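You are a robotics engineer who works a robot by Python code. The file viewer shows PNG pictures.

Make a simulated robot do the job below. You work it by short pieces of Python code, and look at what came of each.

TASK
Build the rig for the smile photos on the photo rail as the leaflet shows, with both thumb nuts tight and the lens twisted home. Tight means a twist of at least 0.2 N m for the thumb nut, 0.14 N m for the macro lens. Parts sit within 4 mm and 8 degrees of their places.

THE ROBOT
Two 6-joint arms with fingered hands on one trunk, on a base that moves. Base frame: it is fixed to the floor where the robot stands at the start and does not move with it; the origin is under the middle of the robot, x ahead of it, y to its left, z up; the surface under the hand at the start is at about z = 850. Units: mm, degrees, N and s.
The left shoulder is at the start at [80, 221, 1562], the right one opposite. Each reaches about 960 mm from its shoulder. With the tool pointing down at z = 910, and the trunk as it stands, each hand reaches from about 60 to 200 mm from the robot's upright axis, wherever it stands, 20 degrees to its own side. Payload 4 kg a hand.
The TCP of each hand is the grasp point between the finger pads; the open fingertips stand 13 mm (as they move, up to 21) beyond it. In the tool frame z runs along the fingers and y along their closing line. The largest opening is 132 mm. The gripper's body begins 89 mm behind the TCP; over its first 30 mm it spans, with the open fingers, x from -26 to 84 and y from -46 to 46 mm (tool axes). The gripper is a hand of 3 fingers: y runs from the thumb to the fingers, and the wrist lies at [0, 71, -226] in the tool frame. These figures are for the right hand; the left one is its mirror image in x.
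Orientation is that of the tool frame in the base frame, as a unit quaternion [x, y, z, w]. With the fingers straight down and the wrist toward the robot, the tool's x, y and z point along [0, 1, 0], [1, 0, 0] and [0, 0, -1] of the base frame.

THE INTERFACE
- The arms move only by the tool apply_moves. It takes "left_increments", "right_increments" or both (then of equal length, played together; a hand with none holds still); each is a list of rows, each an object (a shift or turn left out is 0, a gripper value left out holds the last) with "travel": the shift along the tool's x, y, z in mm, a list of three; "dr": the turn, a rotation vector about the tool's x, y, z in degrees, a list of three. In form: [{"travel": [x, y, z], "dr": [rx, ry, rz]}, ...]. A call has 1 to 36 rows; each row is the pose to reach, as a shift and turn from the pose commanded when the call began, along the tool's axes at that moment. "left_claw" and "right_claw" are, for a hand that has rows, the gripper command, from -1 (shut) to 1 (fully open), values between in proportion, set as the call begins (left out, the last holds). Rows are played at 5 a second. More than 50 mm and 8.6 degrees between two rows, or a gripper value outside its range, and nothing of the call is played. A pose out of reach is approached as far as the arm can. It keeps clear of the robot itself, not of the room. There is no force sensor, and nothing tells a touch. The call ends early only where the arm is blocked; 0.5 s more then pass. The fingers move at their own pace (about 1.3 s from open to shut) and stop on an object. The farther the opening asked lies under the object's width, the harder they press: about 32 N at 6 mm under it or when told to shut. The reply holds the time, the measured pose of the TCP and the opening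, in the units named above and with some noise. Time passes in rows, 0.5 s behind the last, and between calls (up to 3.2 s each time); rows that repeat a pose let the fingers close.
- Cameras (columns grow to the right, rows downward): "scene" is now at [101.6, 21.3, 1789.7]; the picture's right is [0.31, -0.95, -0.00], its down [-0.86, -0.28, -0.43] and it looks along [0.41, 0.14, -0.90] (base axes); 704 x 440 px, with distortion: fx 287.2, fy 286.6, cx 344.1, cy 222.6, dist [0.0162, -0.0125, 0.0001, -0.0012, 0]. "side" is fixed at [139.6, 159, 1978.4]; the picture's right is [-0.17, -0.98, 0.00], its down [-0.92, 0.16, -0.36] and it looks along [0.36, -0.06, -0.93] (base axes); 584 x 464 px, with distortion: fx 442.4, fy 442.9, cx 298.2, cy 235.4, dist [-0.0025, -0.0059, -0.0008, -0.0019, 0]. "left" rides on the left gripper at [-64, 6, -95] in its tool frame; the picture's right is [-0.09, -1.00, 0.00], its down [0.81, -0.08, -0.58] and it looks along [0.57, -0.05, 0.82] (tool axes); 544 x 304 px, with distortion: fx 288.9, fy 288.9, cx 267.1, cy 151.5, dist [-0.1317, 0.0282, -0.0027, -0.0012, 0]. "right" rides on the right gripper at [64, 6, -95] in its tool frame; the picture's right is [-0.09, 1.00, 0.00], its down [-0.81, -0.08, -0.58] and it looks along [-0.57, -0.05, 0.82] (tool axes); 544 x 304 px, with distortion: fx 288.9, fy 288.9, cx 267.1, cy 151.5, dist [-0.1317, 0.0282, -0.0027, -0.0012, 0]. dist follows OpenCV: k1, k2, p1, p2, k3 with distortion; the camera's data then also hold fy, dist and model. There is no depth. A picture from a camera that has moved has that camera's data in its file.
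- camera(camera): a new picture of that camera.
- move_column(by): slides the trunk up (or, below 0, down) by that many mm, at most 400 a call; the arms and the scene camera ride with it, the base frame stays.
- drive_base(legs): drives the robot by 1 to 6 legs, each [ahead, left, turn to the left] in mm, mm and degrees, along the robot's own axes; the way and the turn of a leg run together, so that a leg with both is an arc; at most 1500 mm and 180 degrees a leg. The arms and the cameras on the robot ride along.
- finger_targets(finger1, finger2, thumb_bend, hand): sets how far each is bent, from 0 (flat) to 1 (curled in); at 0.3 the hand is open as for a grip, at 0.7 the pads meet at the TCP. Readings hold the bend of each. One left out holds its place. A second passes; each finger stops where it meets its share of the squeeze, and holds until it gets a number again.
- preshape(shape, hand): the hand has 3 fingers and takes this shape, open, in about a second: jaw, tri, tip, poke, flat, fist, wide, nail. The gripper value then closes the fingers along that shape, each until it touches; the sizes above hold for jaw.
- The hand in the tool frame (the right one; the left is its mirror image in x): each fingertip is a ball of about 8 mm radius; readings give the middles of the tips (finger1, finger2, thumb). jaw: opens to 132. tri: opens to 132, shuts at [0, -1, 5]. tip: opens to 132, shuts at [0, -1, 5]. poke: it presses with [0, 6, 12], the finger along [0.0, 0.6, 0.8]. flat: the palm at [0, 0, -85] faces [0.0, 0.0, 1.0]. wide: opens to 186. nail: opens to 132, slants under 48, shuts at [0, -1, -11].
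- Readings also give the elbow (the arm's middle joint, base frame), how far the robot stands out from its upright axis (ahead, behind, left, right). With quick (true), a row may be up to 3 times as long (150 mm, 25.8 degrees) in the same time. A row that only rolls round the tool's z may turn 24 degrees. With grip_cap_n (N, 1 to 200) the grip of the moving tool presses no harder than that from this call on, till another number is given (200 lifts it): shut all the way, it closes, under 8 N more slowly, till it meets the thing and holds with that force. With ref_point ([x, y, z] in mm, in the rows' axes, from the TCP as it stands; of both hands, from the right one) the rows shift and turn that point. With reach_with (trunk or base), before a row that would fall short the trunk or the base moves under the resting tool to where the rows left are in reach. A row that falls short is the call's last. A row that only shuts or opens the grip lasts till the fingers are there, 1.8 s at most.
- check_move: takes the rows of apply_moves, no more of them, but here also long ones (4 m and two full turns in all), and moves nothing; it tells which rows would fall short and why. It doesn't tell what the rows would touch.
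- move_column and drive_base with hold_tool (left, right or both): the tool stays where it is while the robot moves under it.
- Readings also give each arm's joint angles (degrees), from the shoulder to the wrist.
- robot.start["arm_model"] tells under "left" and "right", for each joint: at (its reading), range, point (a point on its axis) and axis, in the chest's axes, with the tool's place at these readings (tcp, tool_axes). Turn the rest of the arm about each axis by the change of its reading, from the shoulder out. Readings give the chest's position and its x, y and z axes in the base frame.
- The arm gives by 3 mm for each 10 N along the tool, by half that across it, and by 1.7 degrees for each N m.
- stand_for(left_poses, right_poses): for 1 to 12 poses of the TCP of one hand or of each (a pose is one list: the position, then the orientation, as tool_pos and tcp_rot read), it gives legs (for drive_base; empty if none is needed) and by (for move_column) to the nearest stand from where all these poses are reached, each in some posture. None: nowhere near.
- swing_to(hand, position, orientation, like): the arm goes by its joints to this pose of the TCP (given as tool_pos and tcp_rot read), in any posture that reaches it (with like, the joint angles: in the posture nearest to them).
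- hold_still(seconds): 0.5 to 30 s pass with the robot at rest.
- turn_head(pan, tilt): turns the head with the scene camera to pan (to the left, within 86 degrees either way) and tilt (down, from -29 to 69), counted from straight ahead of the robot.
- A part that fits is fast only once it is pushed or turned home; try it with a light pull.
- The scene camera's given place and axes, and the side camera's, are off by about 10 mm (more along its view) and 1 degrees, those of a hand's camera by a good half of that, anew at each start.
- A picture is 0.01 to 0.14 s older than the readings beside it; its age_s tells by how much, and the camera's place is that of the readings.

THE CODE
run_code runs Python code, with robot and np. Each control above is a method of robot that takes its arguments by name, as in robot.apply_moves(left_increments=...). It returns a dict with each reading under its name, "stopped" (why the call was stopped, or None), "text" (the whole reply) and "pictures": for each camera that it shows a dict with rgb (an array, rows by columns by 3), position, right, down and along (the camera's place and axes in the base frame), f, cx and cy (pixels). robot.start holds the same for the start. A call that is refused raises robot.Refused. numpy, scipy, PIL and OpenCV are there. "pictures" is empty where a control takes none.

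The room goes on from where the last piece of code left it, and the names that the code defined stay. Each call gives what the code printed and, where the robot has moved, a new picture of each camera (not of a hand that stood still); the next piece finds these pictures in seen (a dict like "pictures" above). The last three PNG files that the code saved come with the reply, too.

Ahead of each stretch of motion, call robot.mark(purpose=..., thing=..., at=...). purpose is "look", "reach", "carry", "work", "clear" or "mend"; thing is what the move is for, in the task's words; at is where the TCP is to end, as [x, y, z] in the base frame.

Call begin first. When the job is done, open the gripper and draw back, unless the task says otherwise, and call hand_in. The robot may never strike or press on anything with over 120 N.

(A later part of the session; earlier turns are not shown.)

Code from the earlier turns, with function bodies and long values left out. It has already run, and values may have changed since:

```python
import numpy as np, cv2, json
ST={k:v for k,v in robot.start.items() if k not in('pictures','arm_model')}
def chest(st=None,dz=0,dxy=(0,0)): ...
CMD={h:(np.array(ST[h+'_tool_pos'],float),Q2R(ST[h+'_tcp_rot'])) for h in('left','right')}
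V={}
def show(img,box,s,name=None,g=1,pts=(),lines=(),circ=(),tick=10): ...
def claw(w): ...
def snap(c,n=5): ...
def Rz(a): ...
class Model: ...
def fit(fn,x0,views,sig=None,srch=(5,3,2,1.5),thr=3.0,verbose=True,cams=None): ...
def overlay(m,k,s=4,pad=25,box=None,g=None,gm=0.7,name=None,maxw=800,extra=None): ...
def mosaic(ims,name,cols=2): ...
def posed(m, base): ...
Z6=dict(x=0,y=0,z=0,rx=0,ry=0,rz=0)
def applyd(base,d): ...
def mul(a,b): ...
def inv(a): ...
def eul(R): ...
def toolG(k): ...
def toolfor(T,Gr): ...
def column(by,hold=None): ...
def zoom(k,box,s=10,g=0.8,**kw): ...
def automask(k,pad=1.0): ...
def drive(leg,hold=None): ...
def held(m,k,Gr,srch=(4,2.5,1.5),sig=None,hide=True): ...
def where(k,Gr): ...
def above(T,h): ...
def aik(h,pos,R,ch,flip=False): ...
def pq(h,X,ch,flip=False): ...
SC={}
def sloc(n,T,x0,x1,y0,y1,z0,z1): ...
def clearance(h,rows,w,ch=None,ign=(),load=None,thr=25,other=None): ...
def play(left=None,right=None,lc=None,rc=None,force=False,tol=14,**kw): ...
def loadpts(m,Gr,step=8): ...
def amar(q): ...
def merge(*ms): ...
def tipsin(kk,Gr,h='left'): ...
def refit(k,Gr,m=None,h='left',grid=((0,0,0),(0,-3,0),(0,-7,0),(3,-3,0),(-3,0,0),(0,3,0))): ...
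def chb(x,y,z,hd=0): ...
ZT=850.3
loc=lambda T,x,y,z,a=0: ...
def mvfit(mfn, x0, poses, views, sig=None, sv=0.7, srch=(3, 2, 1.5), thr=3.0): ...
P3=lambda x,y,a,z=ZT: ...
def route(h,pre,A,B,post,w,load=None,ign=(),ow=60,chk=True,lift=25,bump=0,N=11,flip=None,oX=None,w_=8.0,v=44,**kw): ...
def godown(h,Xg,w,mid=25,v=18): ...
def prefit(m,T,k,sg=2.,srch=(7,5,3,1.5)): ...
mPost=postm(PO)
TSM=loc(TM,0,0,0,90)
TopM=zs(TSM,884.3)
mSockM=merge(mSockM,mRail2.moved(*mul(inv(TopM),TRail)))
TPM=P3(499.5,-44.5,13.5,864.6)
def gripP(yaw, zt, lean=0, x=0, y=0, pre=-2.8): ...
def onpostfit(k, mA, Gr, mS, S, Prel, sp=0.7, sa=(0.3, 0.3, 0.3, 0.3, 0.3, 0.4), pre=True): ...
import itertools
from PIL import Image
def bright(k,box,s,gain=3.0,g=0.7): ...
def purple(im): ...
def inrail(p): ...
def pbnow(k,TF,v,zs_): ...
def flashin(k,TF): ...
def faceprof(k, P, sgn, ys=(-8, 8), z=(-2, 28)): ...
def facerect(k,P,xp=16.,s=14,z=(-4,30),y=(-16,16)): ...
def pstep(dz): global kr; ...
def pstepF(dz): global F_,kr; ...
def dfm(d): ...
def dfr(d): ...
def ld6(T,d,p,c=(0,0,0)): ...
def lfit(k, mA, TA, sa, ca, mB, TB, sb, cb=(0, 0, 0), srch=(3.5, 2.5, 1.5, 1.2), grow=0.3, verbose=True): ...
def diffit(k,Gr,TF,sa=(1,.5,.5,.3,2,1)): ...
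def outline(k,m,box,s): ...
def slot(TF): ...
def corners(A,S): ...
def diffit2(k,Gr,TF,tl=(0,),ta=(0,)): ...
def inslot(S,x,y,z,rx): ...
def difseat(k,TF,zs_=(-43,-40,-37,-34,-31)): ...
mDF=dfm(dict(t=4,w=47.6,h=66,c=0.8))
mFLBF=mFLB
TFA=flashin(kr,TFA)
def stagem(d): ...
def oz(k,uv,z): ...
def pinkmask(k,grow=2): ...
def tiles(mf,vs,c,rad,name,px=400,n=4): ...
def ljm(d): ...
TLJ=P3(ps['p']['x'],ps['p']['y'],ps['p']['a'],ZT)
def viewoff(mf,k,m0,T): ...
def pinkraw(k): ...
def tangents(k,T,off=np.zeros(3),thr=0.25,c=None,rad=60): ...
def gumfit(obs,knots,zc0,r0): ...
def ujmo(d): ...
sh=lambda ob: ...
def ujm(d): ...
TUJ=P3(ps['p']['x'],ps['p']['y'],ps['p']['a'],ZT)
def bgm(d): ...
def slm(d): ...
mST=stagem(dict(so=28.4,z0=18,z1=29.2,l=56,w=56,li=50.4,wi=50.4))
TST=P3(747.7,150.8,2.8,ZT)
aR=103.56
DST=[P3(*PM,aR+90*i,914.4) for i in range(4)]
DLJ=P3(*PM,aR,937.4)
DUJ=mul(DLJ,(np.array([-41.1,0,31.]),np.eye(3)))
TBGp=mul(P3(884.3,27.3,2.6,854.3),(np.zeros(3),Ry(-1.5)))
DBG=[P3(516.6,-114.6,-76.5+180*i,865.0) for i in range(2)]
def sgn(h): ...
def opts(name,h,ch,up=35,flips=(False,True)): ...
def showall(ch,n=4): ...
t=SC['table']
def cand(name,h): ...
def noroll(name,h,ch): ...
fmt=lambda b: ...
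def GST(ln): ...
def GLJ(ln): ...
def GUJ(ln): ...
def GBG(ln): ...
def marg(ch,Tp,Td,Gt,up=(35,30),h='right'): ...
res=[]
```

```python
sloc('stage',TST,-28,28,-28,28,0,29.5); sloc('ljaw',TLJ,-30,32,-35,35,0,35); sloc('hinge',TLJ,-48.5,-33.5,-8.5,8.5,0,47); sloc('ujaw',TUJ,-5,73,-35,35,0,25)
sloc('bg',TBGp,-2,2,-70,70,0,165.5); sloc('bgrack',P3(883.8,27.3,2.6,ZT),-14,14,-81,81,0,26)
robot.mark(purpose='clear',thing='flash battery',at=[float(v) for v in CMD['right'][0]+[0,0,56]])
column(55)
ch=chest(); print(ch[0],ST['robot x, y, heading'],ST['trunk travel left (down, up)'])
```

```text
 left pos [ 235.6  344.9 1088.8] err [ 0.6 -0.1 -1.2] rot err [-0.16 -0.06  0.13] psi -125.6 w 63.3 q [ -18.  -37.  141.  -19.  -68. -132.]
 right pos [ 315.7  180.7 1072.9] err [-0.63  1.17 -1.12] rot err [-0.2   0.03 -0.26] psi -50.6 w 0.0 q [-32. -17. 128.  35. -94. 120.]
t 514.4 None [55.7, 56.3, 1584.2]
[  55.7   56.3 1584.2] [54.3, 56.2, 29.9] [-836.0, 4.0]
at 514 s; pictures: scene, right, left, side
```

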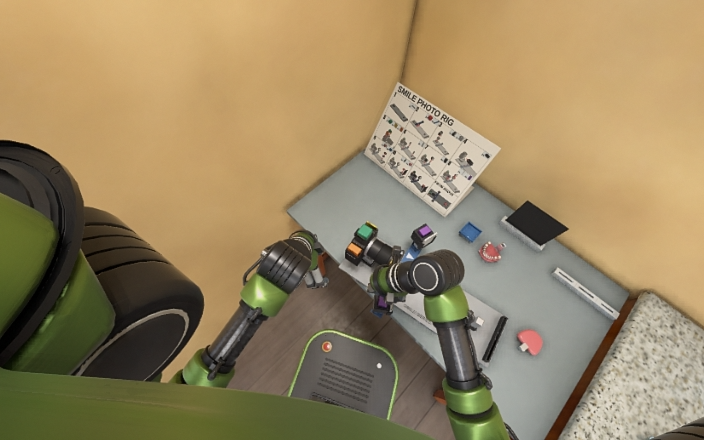

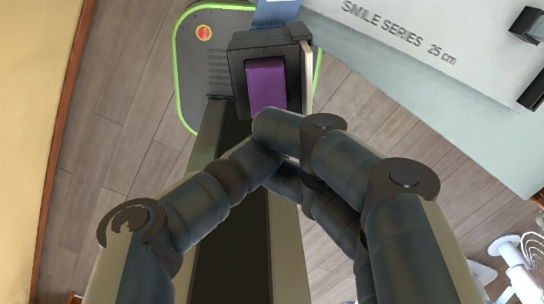

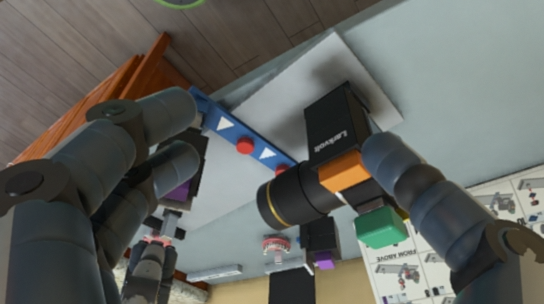

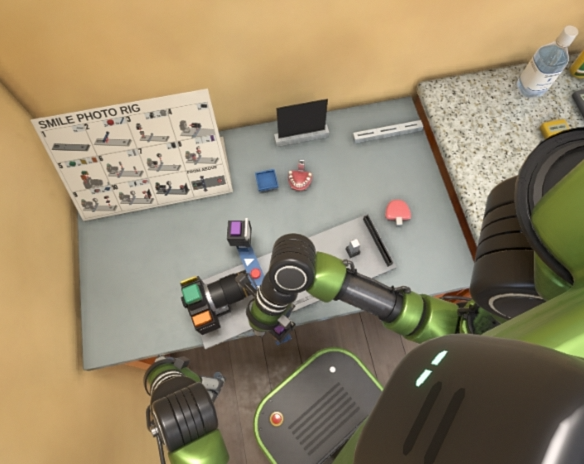

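```python
b0=np.array(ST['robot x, y, heading']); dv=Rz(-(b0[2]-2.45))@np.r_[70-b0[0],15-b0[1],0]; print(dv)
XS=mul(TST,GST(10))
robot.mark(purpose='reach',thing='stage',at=[float(v) for v in XS[0]])
drive([float(dv[0]),float(dv[1]),float(25-b0[2])])
ch=chest()
for nm,Tp,Td,Gt in(('st',TST,DST[2],GST(10)),('lj',TLJ,DLJ,GLJ(13)),('uj',TUJ,DUJ,GUJ(0)),('bg',TBGp,DBG[0],GBG(4))): print(nm,pq('right',mul(Tp,Gt),ch),pq('right',mul(Td,Gt),ch),round(marg(ch,Tp,Td,Gt)))
clearance('right',[XS,above(XS,15)],72,ign=('stage',),thr=40); clearance('left',[CMD['left']],64,thr=80)
C0=CMD['right']
rows=route('right',[],C0,above(XS,62),[above(XS,45)],72,ow=64,lift=0,N=13); print(len(rows))
```

```text
[ -5.06 -43.8    0.  ]
t 516.0 None base [54.3 56.2 29.9] -> [72.0, 14.8, 25.3] [73.1, 11.1, 1582.9]
 left pos [ 275.8  284.  1088.9] err [0. 0. 0.] rot err [0. 0. 0.] psi -130.6 w 63.3 q [ -18.  -37.  142.  -19.  -68. -132.]
 right pos [ 342.9  113.3 1072.8] err [0. 0. 0.] rot err [0. 0. 0.] psi -55.5 w 0.0 q [-32. -18. 128.  35. -93. 120.]
st [-5, 32, 33, -23, -27, -132] m17 [-13, -17, 105, -39, -97, -64] m18 14
lj [2, 19, 51, -28, -35, -118] m35 [-12, -19, 109, -41, -95, -64] m19 16
uj [21, 1, 77, -35, -95, -63] m19 [1, -24, 119, -16, -59, -154] m17 15
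bg [9, 39, 44, -8, -45, -162] m9 [4, -17, 120, -39, -102, -90] m13 9
  right clear: table 14 (tip@0), ljaw 26 (tip@0)
  left clear: obat 70 (tip@0)
  right 34 rows, min margin 7 at 12, max dq 9, end [  -5.   26.   51.  -16.  -39. -140.]
  tilt 27 [[347, 113, 1070], [379, 112, 1051], [417, 116, 1021], [454, 121, 991], [493, 125, 971], [533, 127, 962], [573, 129, 955], [613, 132, 950], [653, 136, 947], [693, 141, 945], [731, 147, 942], [748, 150, 924]]
  right clear: difN 28 (tip@4), flashB 28 (tip@20), ARM 86 (fing/tip@0)
   (None, '')
34
at 516 s; pictures: scene, right, left, side
```

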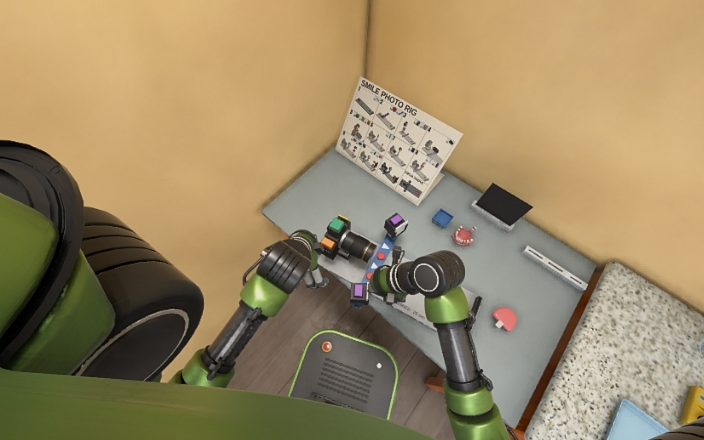

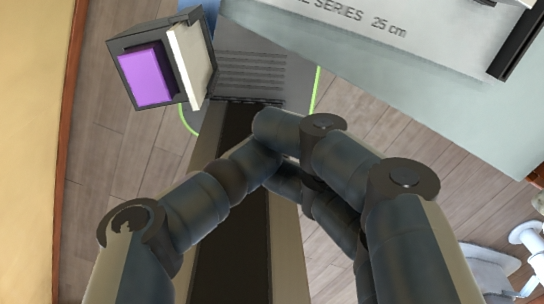

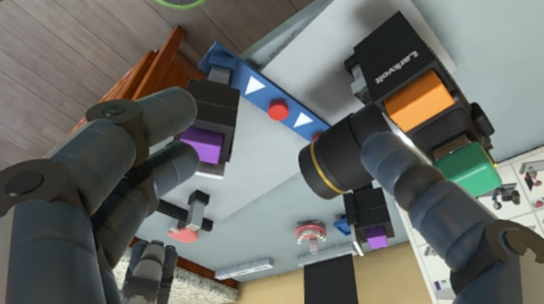

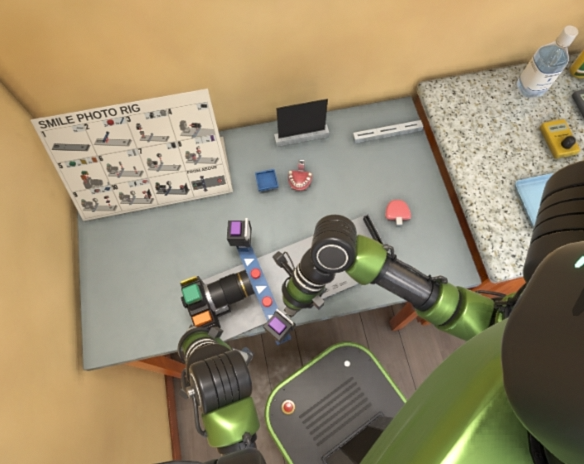

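```python
kr=snap('R'); automask(kr,0.3)
mFLD=merge(mFLBF,mDF.moved(*above(slot((np.zeros(3),np.eye(3))),-42.5)))
T_=prefit(mFLD,TFA,kr,sg=4,srch=(9,6,3,1.5)); print('flash N now',T_[0],eul(T_[1]),'was',TFA[0])
Image.fromarray(outline(kr,mFLD.moved(*T_),(90,0,240,125),5)).save('a.png')
if np.linalg.norm(T_[0]-TFA[0])<7:
    play(right=rows,rc=claw(74),grip_cap_n=20)
    kr=snap('R'); automask(kr,0.3)
    dd=fit(posed(mST,TST),Z6,[kr],sig=dict(x=4,y=4,z=1,rx=.2,ry=.2,rz=2),srch=(8,5,3,1.5,1)); T_=applyd(TST,dd); print(T_[0],eul(T_[1]))
    overlay(mST.moved(*T_),kr,s=5,name='o1.png')
```

```text
R183 tool [ 342.3   113.21 1073.06] -cmd [-0.6  -0.09  0.26] [ 0.03 -0.01 -0.06]
flash N now [318.48 176.33 922.91] [-50.41  -0.44   0.23] was [318.68 177.45 924.6 ]
t 523.7
 right pos [748.1 153.  923.8] err [0.27 2.98 0.27] rot err [ 0.02 -0.08  0.18] psi -176.8 w 74.2 q [  -5.   24.   53.  -16.  -40. -140.]
R184 tool [746.89 153.54 923.95] -cmd [-0.94  3.52  0.42] [-0.02 -0.08  0.09]
x=-0.10(0.09) y=-0.95(0.15) z=1.23(0.19) rx=-0.20(0.16) ry=-0.01(0.19) rz=-0.18(0.16) | n {'R184': (313, 350)} med 0.26
[747.6  149.85 851.53] [ 2.62 -0.   -0.2 ]
at 524 s; pictures: scene, right, left, side, a.png, o1.png
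```

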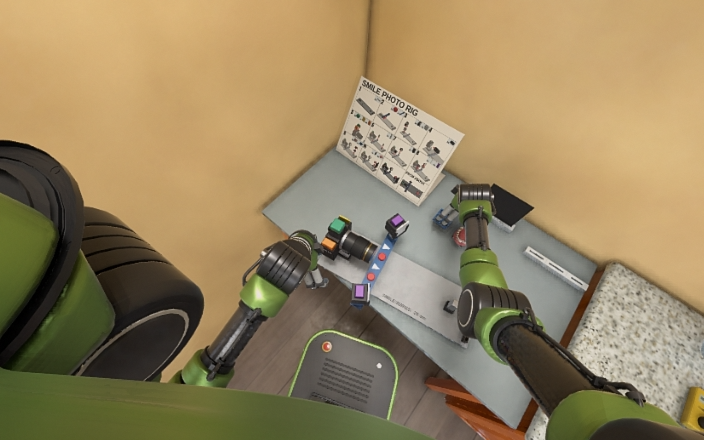

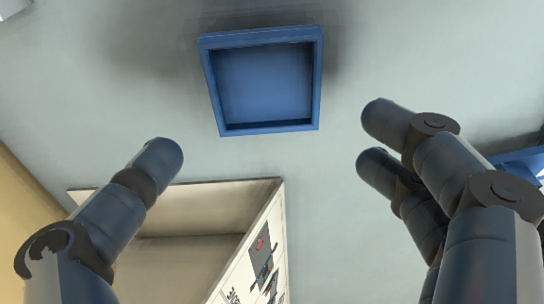

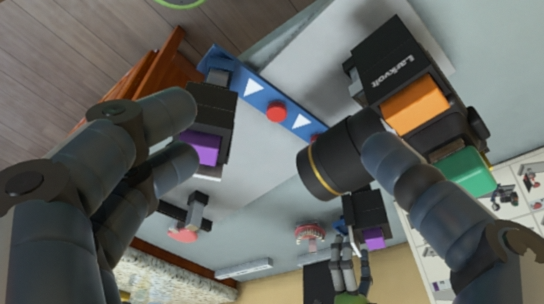

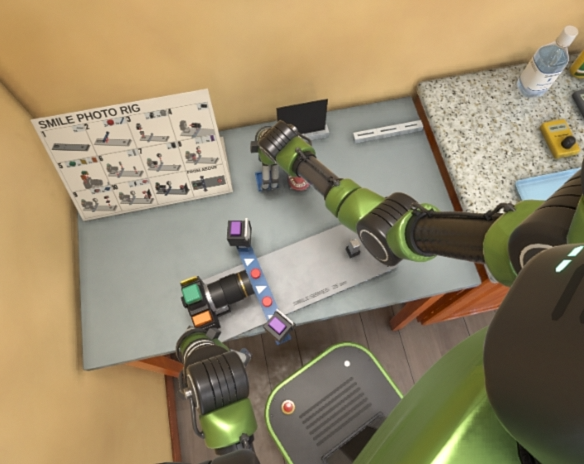

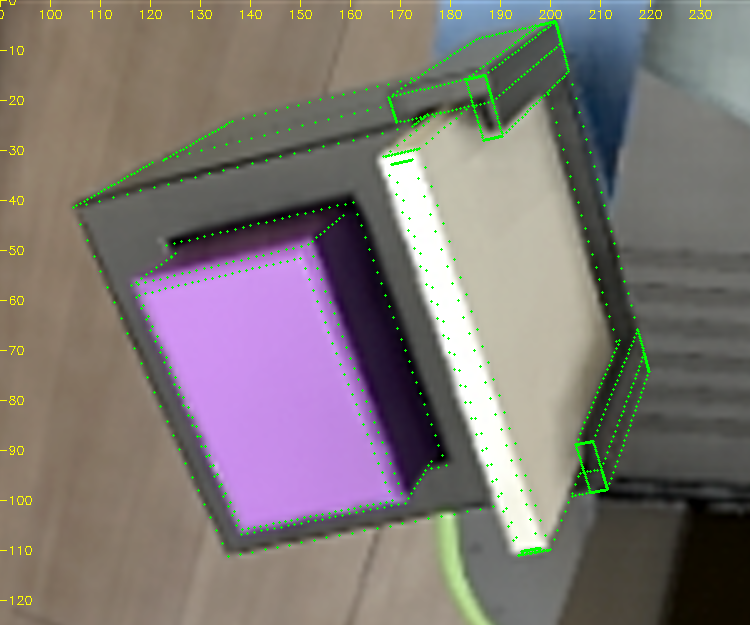

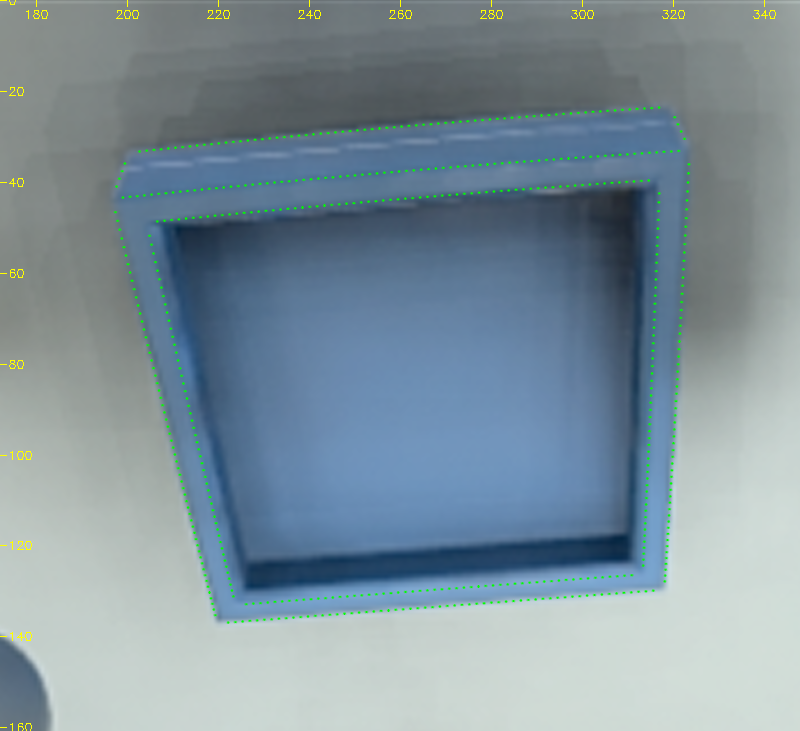

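```python
TST=(np.r_[T_[0][:2],ZT+0.8],Rz(eul(T_[1])[0]))
Xg=mul(TST,GST(10)); Xg=(Xg[0]-0.7*(toolG(kr)[0]-CMD['right'][0]),Xg[1])
godown('right',Xg,70,mid=22)
kS0=kr; kr=snap('R'); automask(kr,0.3)
dd=fit(posed(mST,TST),Z6,[kr],sig=dict(x=2,y=2,z=1.5,rx=.2,ry=.2,rz=1),srch=(6,3.5,2,1.5,1)); T_=applyd(TST,dd); print(T_[0],eul(T_[1]))
tp=tipsin(kr,mul(inv(toolG(kr)),T_),'right'); print(tp)
overlay(mST.moved(*T_),kr,s=4,name='o1.png')
```

```text
t 525.2
 right pos [747.4 148.6 879.1] err [-0.99  1.99  0.06] rot err [ 0.02 -0.08  0.36] psi -176.8 w 70.0 q [  -5.   29.   38.  -20.  -29. -135.]
R185 tool [747.42 149.08 878.84] -cmd [-0.97  2.47 -0.2 ] [-0.04 -0.06  0.17]
x=0.75(0.07) y=-0.28(0.14) z=-1.13(0.11) rx=-0.30(0.11) ry=-0.05(0.16) rz=-0.10(0.12) | n {'R185': (397, 417)} med 0.29
[748.35 149.57 849.97] [ 2.51 -0.03 -0.3 ]
[[-44.8 -12.1  22.8]
 [-44.3  11.3  26.3]
 [ 42.9  -0.1  24.3]]
at 525 s; pictures: scene, right, side, o1.png
```

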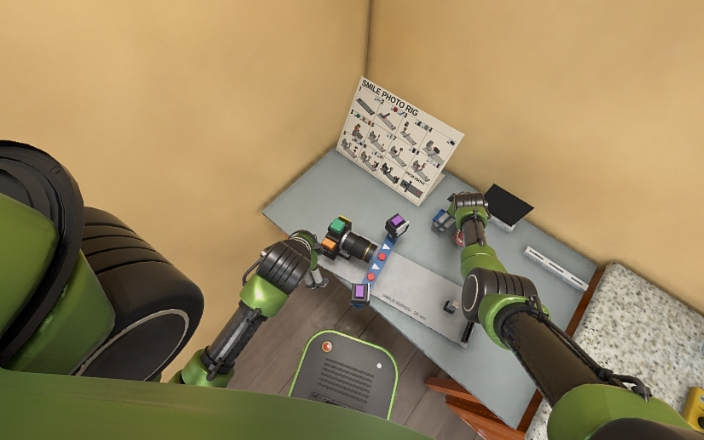

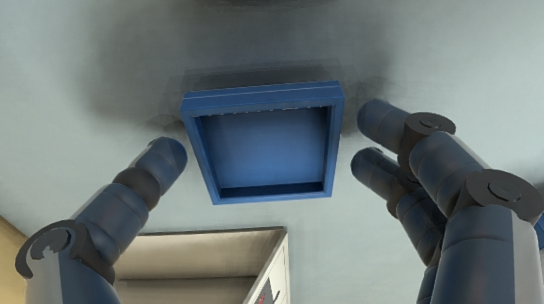

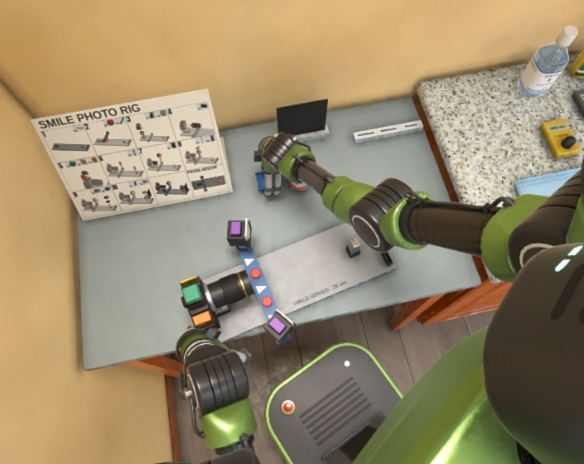

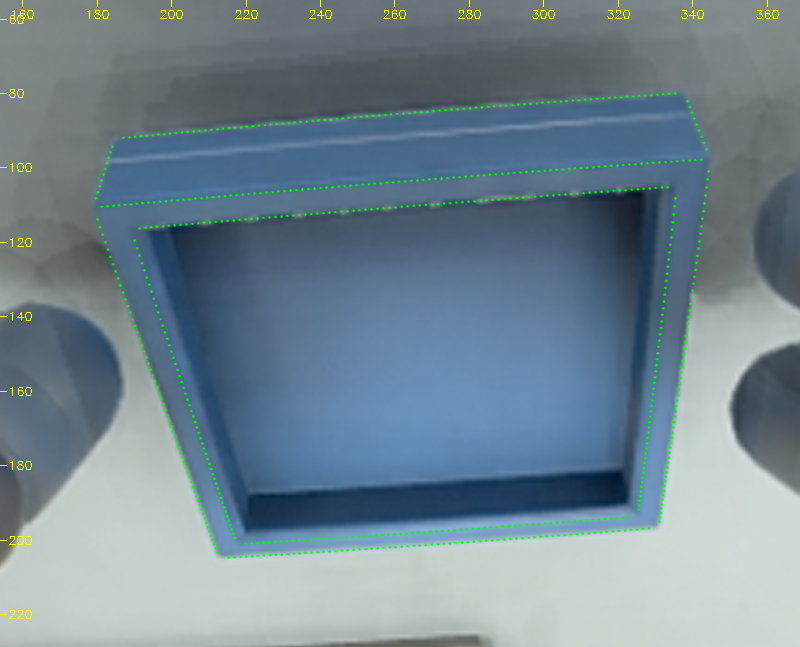

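```python
c=(tp[:2].mean(0)+tp[2])/2; sh_=T_[1]@np.array([-c[0]*0.8,-c[1]*0.7,-0.3])
X=(CMD['right'][0]+sh_,CMD['right'][1])
play(right=[X,X,X],rc=-1,grip_cap_n=20)
kr=snap('R')
GrS=refit(kr,mul(inv(toolG(kr)),T_),mST,'right',grid=((0,0,0),(2,0,0),(-2,0,0),(0,2,0),(0,-2,0)))
where(kr,GrS); print(tipsin(kr,GrS,'right'))
SC.pop('stage',None)
print(TPM[0],eul(TPM[1]),TopM[0],eul(TopM[1]))
TopPM=P3(499.5,-44.5,aR+180,932.0)
XB=toolfor(above(TopPM,13),GrS); C0=CMD['right']; ld=loadpts(mST,GrS)
rows=route('right',[above(C0,12)],above(C0,30),above(XB,15),[XB],56,load=ld,ow=64,lift=30,N=9)
```

```text
t 526.7
 right pos [747.4 148.7 879.1] err [-1.64  1.89  0.36] rot err [ 0.02 -0.06  0.2 ] psi -177.0 w 51.8 q [  -5.   29.   38.  -20.  -29. -135.]
R186 tool [747.44 149.19 878.79] -cmd [-1.6   2.38  0.06] [-0.03 -0.07  0.11]
score 0.68
x=0.01(0.12) y=-0.02(0.20) z=0.02(0.16) rx=-0.01(0.15) ry=-0.06(0.29) rz=-0.04(0.19) | n {'R186h': (327, 347)} med 0.24
  part [747.87 149.5  849.25] [ 1.98 -0.92 -1.37]
[[-34.8 -11.9  23.2]
 [-35.4  12.3  28.4]
 [ 32.3   0.   26. ]]
[499.5 -44.5 864.6] [13.5  0.   0. ] [499.02 -43.42 884.3 ] [13.56  0.    0.  ]
  right 14 rows, min margin 16 at 12, max dq 11, end [-12. -19. 112. -39. -98. -67.]
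  tilt 11 [[749, 147, 891], [706, 120, 944], [632, 60, 961], [557, 0, 981], [499, -45, 985]]
  right clear: table 10 (load@0), postM 13 (load@13), ljaw 18 (load@0), ARM 244 (wrist/fing@13)
   (None, '')
at 527 s; pictures: scene, right, side
```

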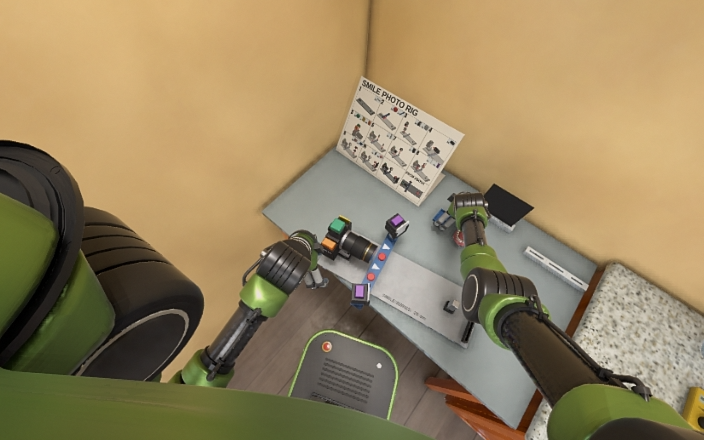

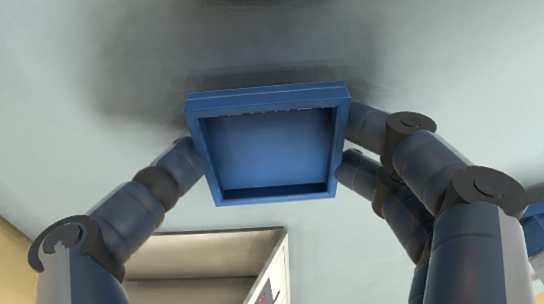

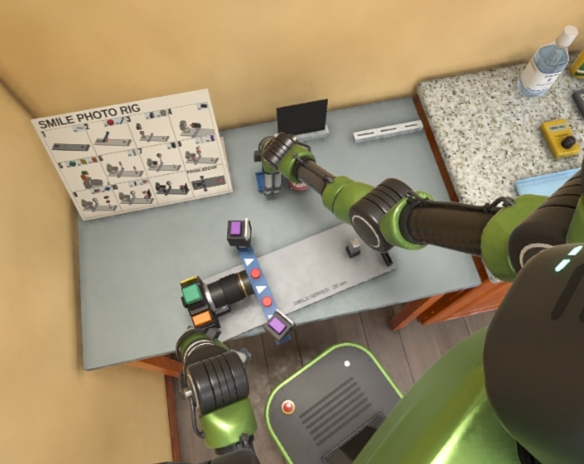

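```python
T=mul(toolG(kr),GrS); m=mST.moved(*T)
mosaic([outline(kr,m,(170,70,400,215),6),zoom(kr,(170,70,400,215),6,g=0.6)],'a.png',1); print(ST['right_fingertips'])
```

```text
[[11.6, 34.8, 5.4], [-13.2, 35.1, 5.1], [0.0, -32.4, 2.4]]
at 527 s; pictures: a.png
```

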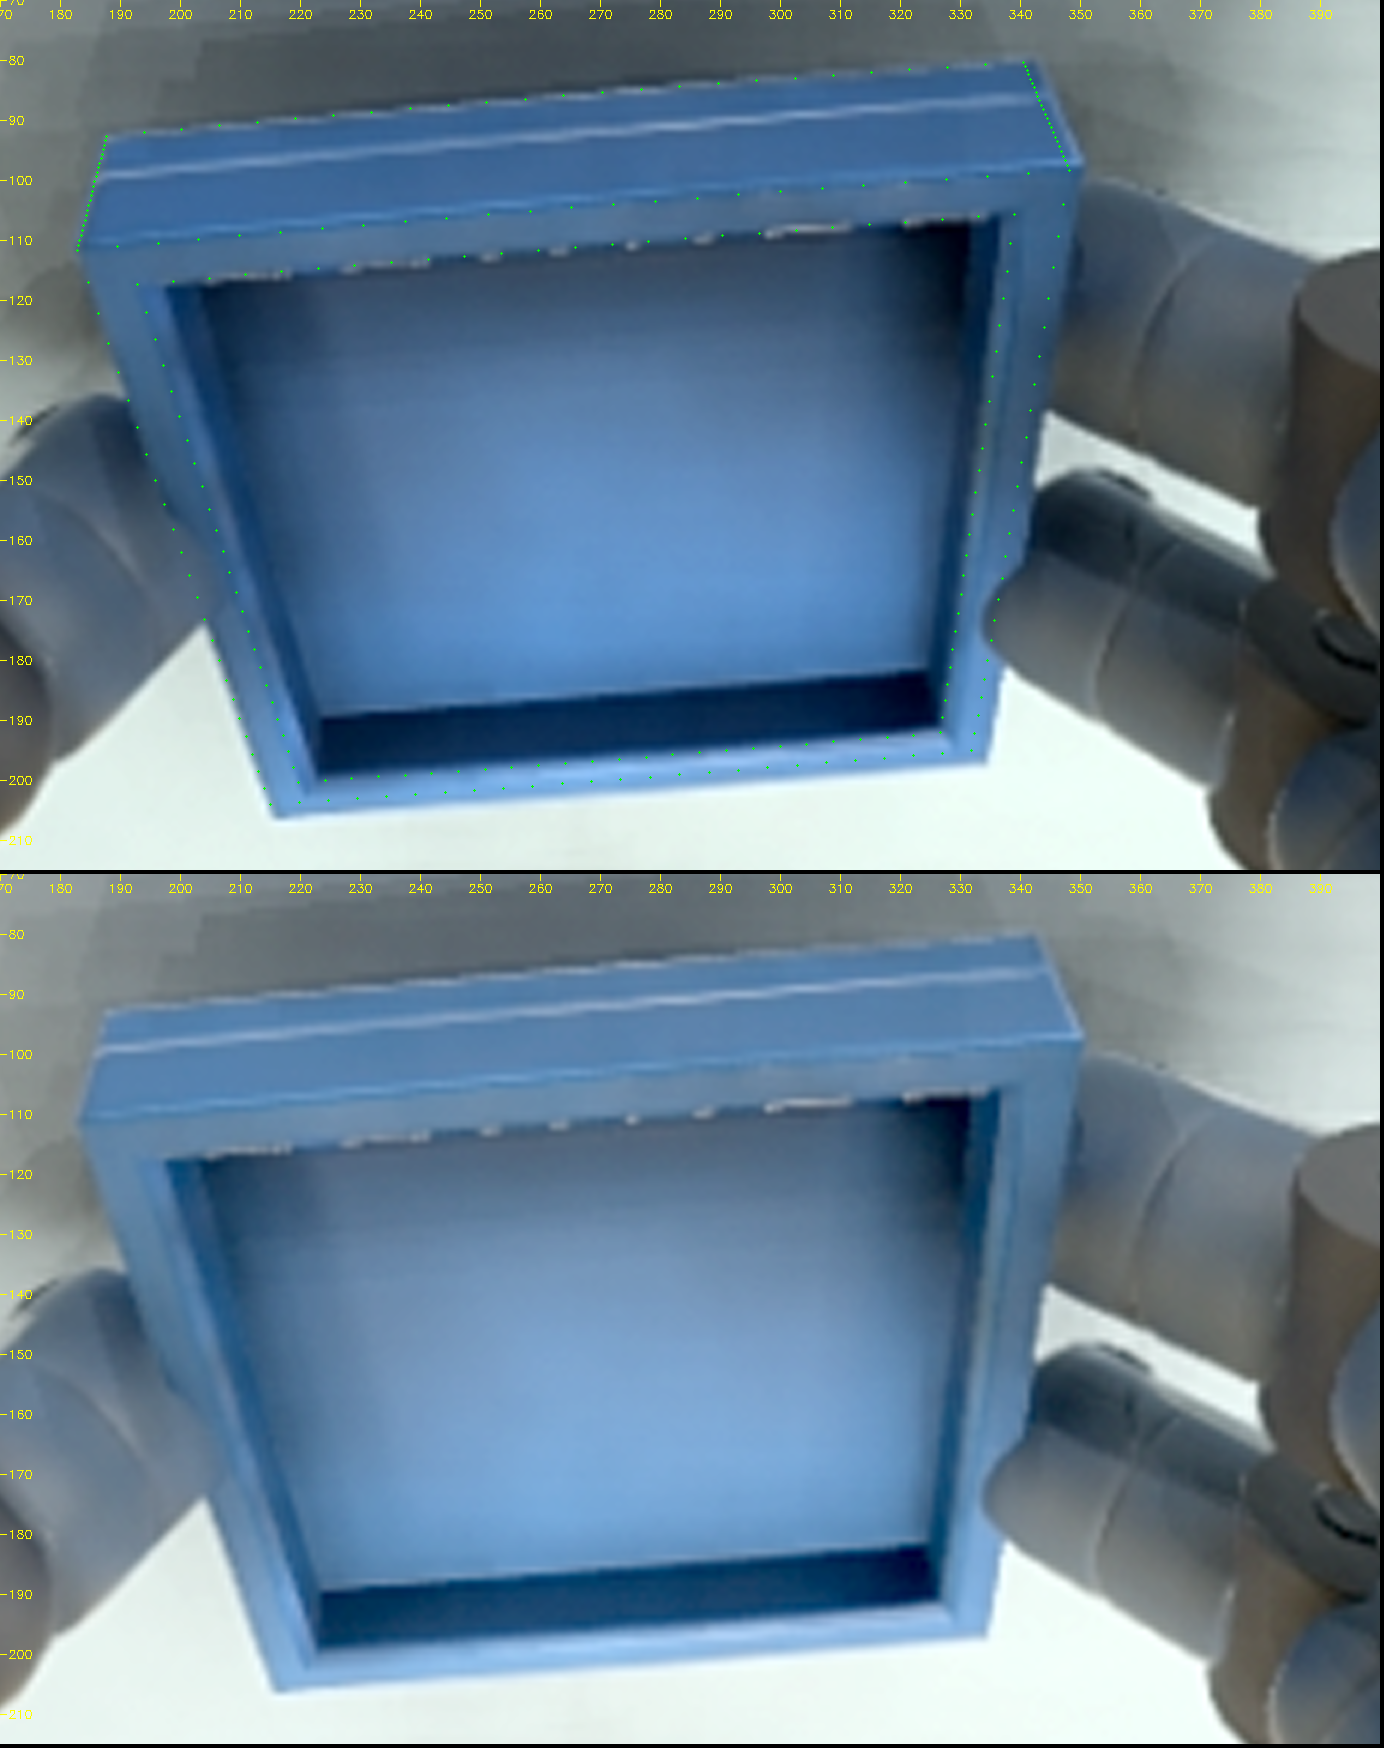

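```python
def stagem(d):
    l,li,z1,zf=d['l'],d['li'],d['z1'],d['zf']; m=Model().box((0,0),28.4,28.4,0,d['z0'],top=False); m.box((0,0),l,l,d['z0'],z1,occ=False)
    m.rect((0,0),li+2*d['c'],li+2*d['c'],z1); m.rect((0,0),li,li,z1-d['c']); m.rect((0,0),li,li,zf)
    m.occ.append((np.array([0,0,(d['z0']+zf)/2]),np.eye(3),np.array([l/2,l/2,(zf-d['z0'])/2])))
    t=(l-li)/2
    for a in(0,90,180,270):
        m.occ.append((Rz(a)@np.array([l/2-t/2,0,(zf+z1-d['c'])/2]),Rz(a),np.array([t/2,l/2,(z1-d['c']-zf)/2+0.1])))
        m.occ.append((Rz(a)@np.array([l/2-(t-d['c'])/2,0,(zf+z1)/2]),Rz(a),np.array([(t-d['c'])/2,l/2,(z1-zf)/2])))
    return m
vs=['R184','R185','R140','R164','R132','R102']
for k in vs: automask(k,0.3)
STd,ps,mf=mvfit(stagem,dict(z0=18,z1=29.2,l=56,li=48.6,c=1.1,zf=22.3),{'p':dict(x=747.9,y=150,a=2.6)},{k:'p' for k in vs},sig=dict(z0=.5,z1=1,l=.5,li=.5,c=.3,zf=1),sv=1.0,srch=(2.5,1.5,1.0,0.9))
mST=stagem(STd)
T0=P3(ps['p']['x'],ps['p']['y'],ps['p']['a'],ZT); 
Tv=(T0[0]+viewoff(mf,'R185',mST,T0),T0[1]); print(Tv[0])
GrS=refit(kr,mul(inv(toolG(kr)),loc(Tv,-1.3,0,0)),mST,'right',grid=((0,0,0),(1,0,0),(-1,0,0),(0,1,0),(0,-1,0)))
T=where(kr,GrS); print(tipsin(kr,GrS,'right'))
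mosaic([outline('R185',mf('R185'),(170,70,400,215),4),outline(kr,mST.moved(*T),(170,70,400,215),4)],'a.png',2)
```

```text
z0=17.67(0.27) z1=29.40(0.26) l=56.07(0.20) li=48.35(0.17) c=1.10(0.03) zf=22.44(0.27) px=747.71(0.42) py=150.26(0.58) pa=2.64(0.06) | n {'R184': (515, 572), 'R185': (647, 671), 'R140': (180, 212), 'R164': (102, 110), 'R132': (354, 356), 'R102': (127, 135)} med 0.24

[748.32 149.94 849.61]
score 0.73
x=0.01(0.08) y=-0.03(0.14) z=0.02(0.11) rx=-0.01(0.11) ry=-0.04(0.20) rz=-0.03(0.13) | n {'R186h': (564, 576)} med 0.30
  part [747.04 149.45 850.69] [ 2.41 -0.58 -0.21]
[[-34.2 -11.2  21.8]
 [-34.6  13.2  26.4]
 [ 33.    0.3  24.8]]
at 527 s; pictures: a.png
```

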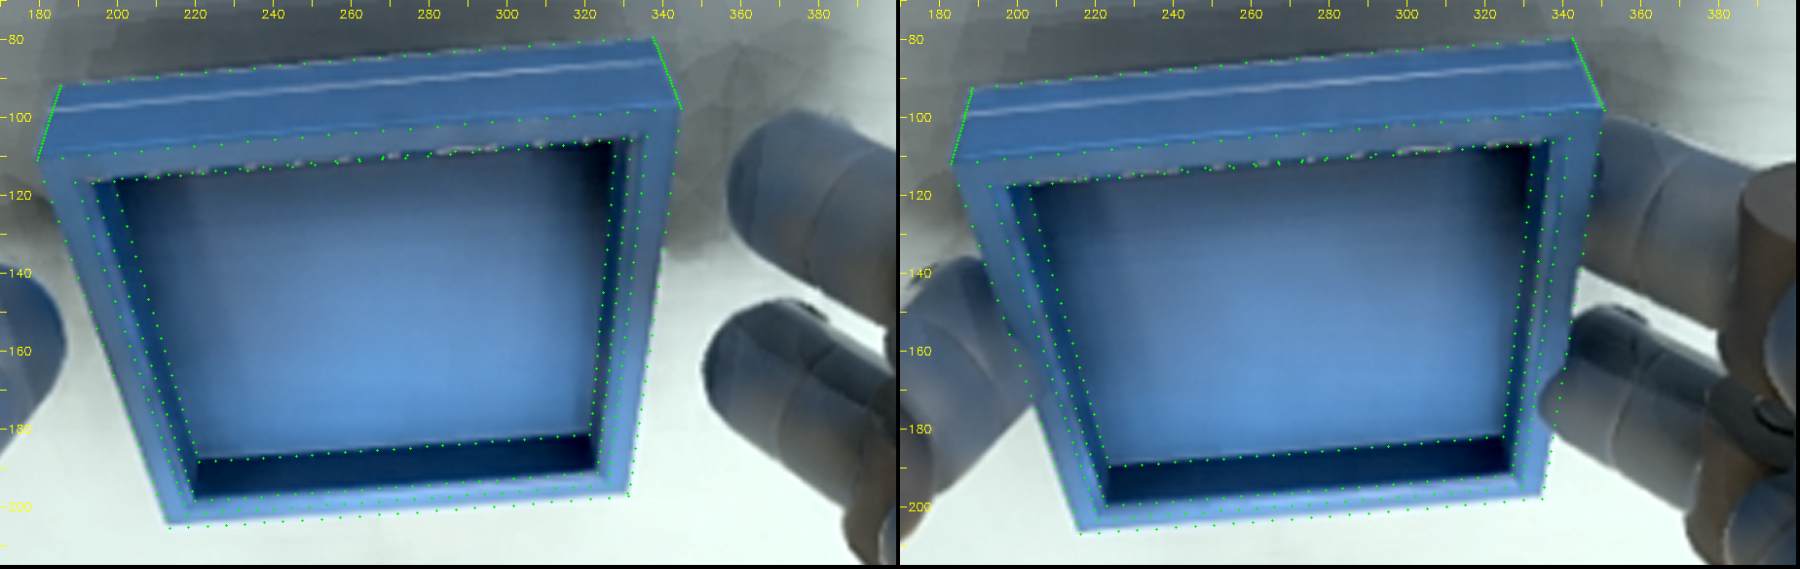

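```python
import inspect
C0=CMD['right']
TopPM=P3(499.5,-44.5,aR+180,932)
print(aR, TopPM[0], eul(TopPM[1]))
Tn=mul(C0,GrS); print('stage now',Tn[0],eul(Tn[1]))
XB=toolfor(above(TopPM,13),GrS); print(XB[0],eul(XB[1]))
rows=route('right',[above(C0,12)],above(C0,30),above(XB,15),[XB],56,load=loadpts(mST,GrS),ow=64,lift=30,N=9)
print(len(rows))
for r in rows: print(r[0].round(1), np.round(eul(mul(r,GrS)[1]),1))
```

```text
103.56 [499.5 -44.5 932. ] [-76.44   0.     0.  ]
stage now [748.6  147.09 850.63] [ 2.29 -0.5  -0.18]
[499.28 -45.24 973.1 ] [-166.2    10.18  178.29]
  right 14 rows, min margin 15 at 12, max dq 11, end [-12. -18. 111. -39. -99. -68.]
  tilt 10 [[749, 147, 891], [706, 119, 943], [633, 59, 960], [557, 0, 979], [500, -45, 984]]
  right clear: table 12 (load@0), postM 13 (load@13), ljaw 17 (load@0), ARM 246 (wrist/fing@13)
   (None, '')
14
[749.  146.8 891.4] [ 2.3 -0.5 -0.2]
[744.8 145.1 913.2] [ 0.7 -0.5 -0.2]
[728.2 136.2 929.8] [-5.4 -0.4 -0.3]
[706.2 119.3 943. ] [-13.1  -0.1  -0.6]
[682.1  99.2 948.8] [-20.8   0.1  -0.8]
[657.5  79.2 954.5] [-28.5   0.2  -0.9]
[632.8  59.2 960.4] [-36.2   0.2  -1. ]
[607.8  39.3 966.5] [-43.9   0.1  -0.9]
[582.7  19.4 972.9] [-51.6   0.   -0.7]
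[557.4  -0.4 979.5] [-59.2  -0.1  -0.5]
[532.  -20.4 987. ] [-66.9  -0.2  -0.2]
[512.3 -35.3 988.7] [-72.7  -0.1   0. ]
[499.6 -45.  983.6] [-76.3  -0.    0. ]
[499.3 -45.2 973.1] [-76.4  -0.   -0. ]
at 527 s; pictures: scene, side
```

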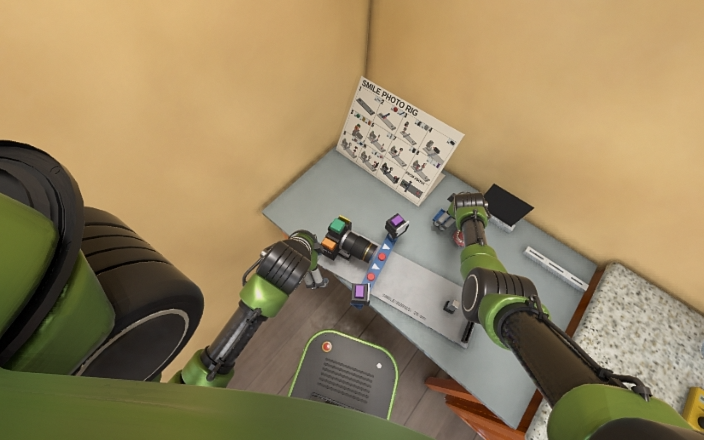

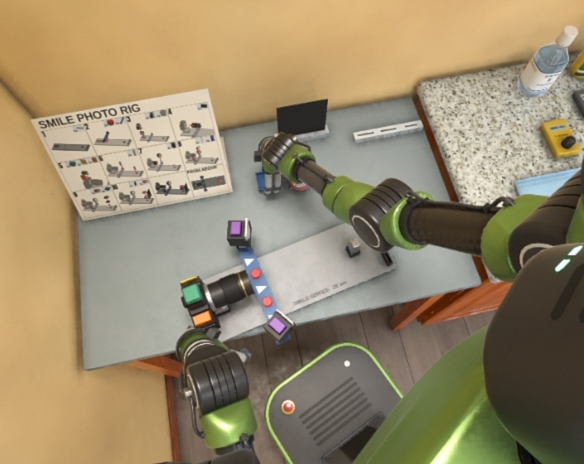

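```python
robot.mark(purpose='carry',thing='stage',at=[float(v) for v in above(XB,-30)[0]])
play(right=rows)
kr=snap('R'); print(kr, ST['right_opening'] if 'right_opening' in ST else [k for k in ST])
bright(kr,name='a.png') if False else None
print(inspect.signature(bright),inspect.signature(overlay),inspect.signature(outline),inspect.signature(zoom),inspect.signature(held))
```

```text
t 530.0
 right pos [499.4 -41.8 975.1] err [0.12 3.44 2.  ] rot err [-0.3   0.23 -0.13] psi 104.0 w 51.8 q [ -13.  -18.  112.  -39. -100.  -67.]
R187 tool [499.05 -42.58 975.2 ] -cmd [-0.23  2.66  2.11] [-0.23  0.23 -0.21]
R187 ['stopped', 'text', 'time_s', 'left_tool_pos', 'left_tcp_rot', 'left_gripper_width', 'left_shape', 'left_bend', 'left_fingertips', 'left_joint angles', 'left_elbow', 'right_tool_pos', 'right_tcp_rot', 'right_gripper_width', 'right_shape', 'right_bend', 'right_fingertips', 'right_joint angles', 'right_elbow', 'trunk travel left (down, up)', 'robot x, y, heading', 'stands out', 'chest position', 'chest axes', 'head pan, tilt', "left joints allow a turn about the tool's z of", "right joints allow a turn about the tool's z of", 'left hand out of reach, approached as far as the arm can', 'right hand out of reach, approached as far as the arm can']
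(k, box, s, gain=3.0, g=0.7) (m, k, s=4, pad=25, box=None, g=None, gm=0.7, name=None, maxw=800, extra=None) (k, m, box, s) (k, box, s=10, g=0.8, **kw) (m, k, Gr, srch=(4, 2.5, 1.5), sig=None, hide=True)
at 530 s; pictures: scene, right, side
```

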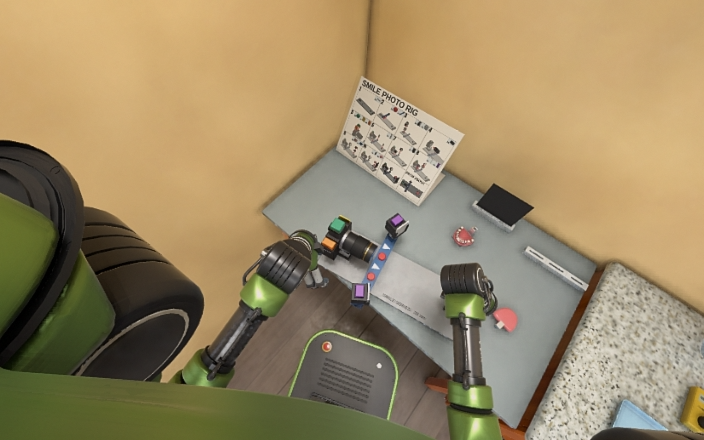

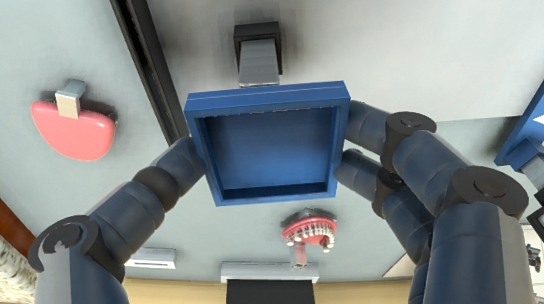

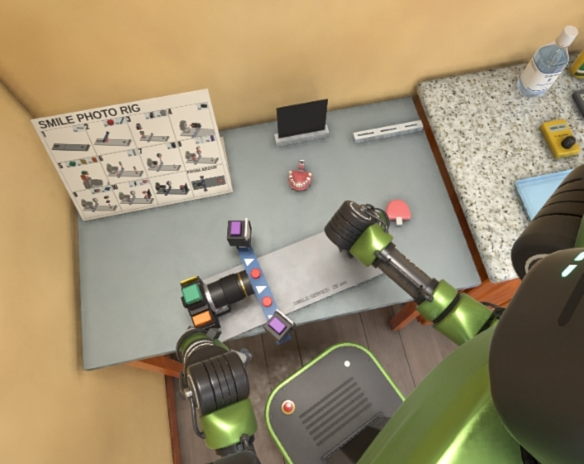

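```python
print('TopM' in globals(), 'Prel' in globals())
print(TopM if 'TopM' in globals() else None)
try: print('TPM',TPM)
except Exception as e: print(e)
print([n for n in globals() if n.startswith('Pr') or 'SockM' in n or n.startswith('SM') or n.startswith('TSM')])
automask(kr,0.3)
GrS2=refit(kr,GrS,m=mST,h='right',grid=((0,0,0),(0,-2,0),(0,2,0)))
print(GrS[0],GrS2[0], mul(inv(GrS),GrS2)[0], eul(mul(inv(GrS),GrS2)[1]))
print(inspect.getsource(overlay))
```

```text
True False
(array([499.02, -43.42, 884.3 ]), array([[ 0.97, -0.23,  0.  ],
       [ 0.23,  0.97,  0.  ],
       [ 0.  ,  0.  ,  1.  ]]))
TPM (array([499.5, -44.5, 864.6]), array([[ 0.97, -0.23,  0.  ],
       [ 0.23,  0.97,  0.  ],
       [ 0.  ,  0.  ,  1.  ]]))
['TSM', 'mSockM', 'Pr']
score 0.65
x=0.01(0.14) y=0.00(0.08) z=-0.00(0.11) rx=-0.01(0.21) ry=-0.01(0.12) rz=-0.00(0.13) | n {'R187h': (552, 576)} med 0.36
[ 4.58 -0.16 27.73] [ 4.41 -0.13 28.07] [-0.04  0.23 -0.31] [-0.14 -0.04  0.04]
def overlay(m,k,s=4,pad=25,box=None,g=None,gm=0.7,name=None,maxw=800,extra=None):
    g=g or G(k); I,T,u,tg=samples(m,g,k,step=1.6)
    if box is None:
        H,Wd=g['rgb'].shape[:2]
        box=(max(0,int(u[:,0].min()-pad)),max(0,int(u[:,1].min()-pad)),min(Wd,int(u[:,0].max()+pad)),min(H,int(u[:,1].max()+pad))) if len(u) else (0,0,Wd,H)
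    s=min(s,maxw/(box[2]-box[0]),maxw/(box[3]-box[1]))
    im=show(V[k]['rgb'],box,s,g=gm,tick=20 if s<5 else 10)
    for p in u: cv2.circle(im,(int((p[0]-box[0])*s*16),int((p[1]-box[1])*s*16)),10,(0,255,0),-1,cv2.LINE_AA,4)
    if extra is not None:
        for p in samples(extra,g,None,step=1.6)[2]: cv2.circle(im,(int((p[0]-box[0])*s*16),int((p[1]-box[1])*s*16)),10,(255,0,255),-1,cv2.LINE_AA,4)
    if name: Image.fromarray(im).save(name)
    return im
at 530 s; pictures: none, as the robot has not moved
```

```python
GrS=GrS2
print('TSM',TSM)
PrelM=mul(inv(TopM),TPM); print(PrelM)
A,S_,PrM,top,mm=onpostfit(kr,mST,GrS,mSockM,TopM,PrelM)
print('A',A[0],eul(A[1])); print('S',S_[0],eul(S_[1])); print('top',top[0],eul(top[1]), eul(mul(S_,PrM)[1]))
overlay(mm,kr,s=4,box=(170,5,370,215),name='a.png');
```

```text
TSM (array([499.02, -43.42, 866.  ]), array([[ 0.97, -0.23,  0.  ],
       [ 0.23,  0.97,  0.  ],
       [ 0.  ,  0.  ,  1.  ]]))
(array([  0.21,  -1.16, -19.7 ]), array([[ 1.,  0.,  0.],
       [-0.,  1.,  0.],
       [ 0.,  0.,  1.]]))
ax=-0.00(0.12) ay=0.00(0.07) az=0.01(0.10) arx=-0.01(0.17) ary=0.01(0.10) arz=0.01(0.12) bx=-0.15(0.14) by=-0.04(0.07) bz=0.11(0.21) brx=0.01(0.08) bry=0.00(0.14) brz=-0.02(0.10) px=-0.15(0.20) py=0.11(0.18) | n {'R187': (1096, 1148)} med 0.33
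A [499.37 -41.86 946.8 ] [-76.78  -0.23  -0.24]
S [499.86 -45.57 885.22] [13.66  0.03  0.02]
top [500.45 -46.45 933.02] [13.59  0.    0.  ] [13.59  0.14 -0.13]
at 530 s; pictures: a.png
```

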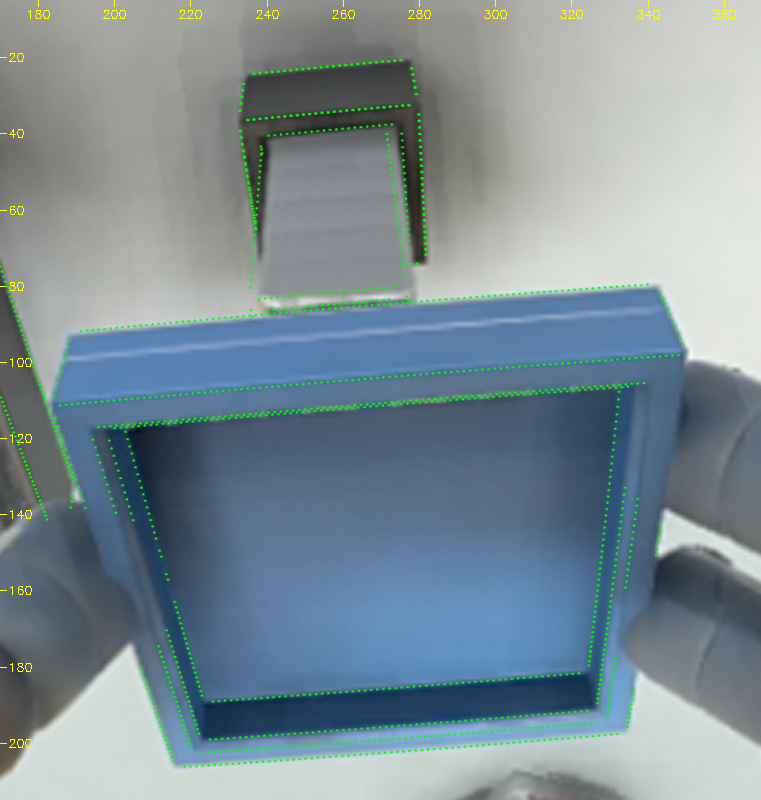

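```python
PrelM=(np.array([0,0,-19.7]),np.eye(3))
A,S_,PrM,top,mm=onpostfit(kr,mST,GrS,mSockM,TopM,PrelM)
print('A',A[0],eul(A[1])); print('S',S_[0],eul(S_[1])); print('top',top[0],eul(top[1]), eul(mul(S_,PrM)[1]))
im1=overlay(mm,kr,s=9,box=(220,12,300,100)); im2=show(V[kr]['rgb'],(220,12,300,100),9,g=0.7,tick=10)
Image.fromarray(np.hstack([im1,im2])).save('a.png')
print(mPost.__dict__.keys())
```

```text
ax=-0.00(0.12) ay=0.00(0.07) az=0.01(0.10) arx=-0.01(0.17) ary=0.01(0.10) arz=0.01(0.12) bx=-0.17(0.14) by=-0.07(0.07) bz=0.11(0.21) brx=0.02(0.08) bry=0.01(0.14) brz=-0.02(0.10) px=-0.37(0.18) py=0.31(0.18) | n {'R187': (1113, 1154)} med 0.33
A [499.37 -41.86 946.8 ] [-76.78  -0.23  -0.24]
S [499.83 -45.57 885.25] [13.64  0.05  0.01]
top [500.12 -45.05 933.05] [13.64  0.    0.  ] [13.64  0.36 -0.36]
dict_keys(['seg', 'occ', 'cyl', 'ocyl'])
at 530 s; pictures: a.png
```

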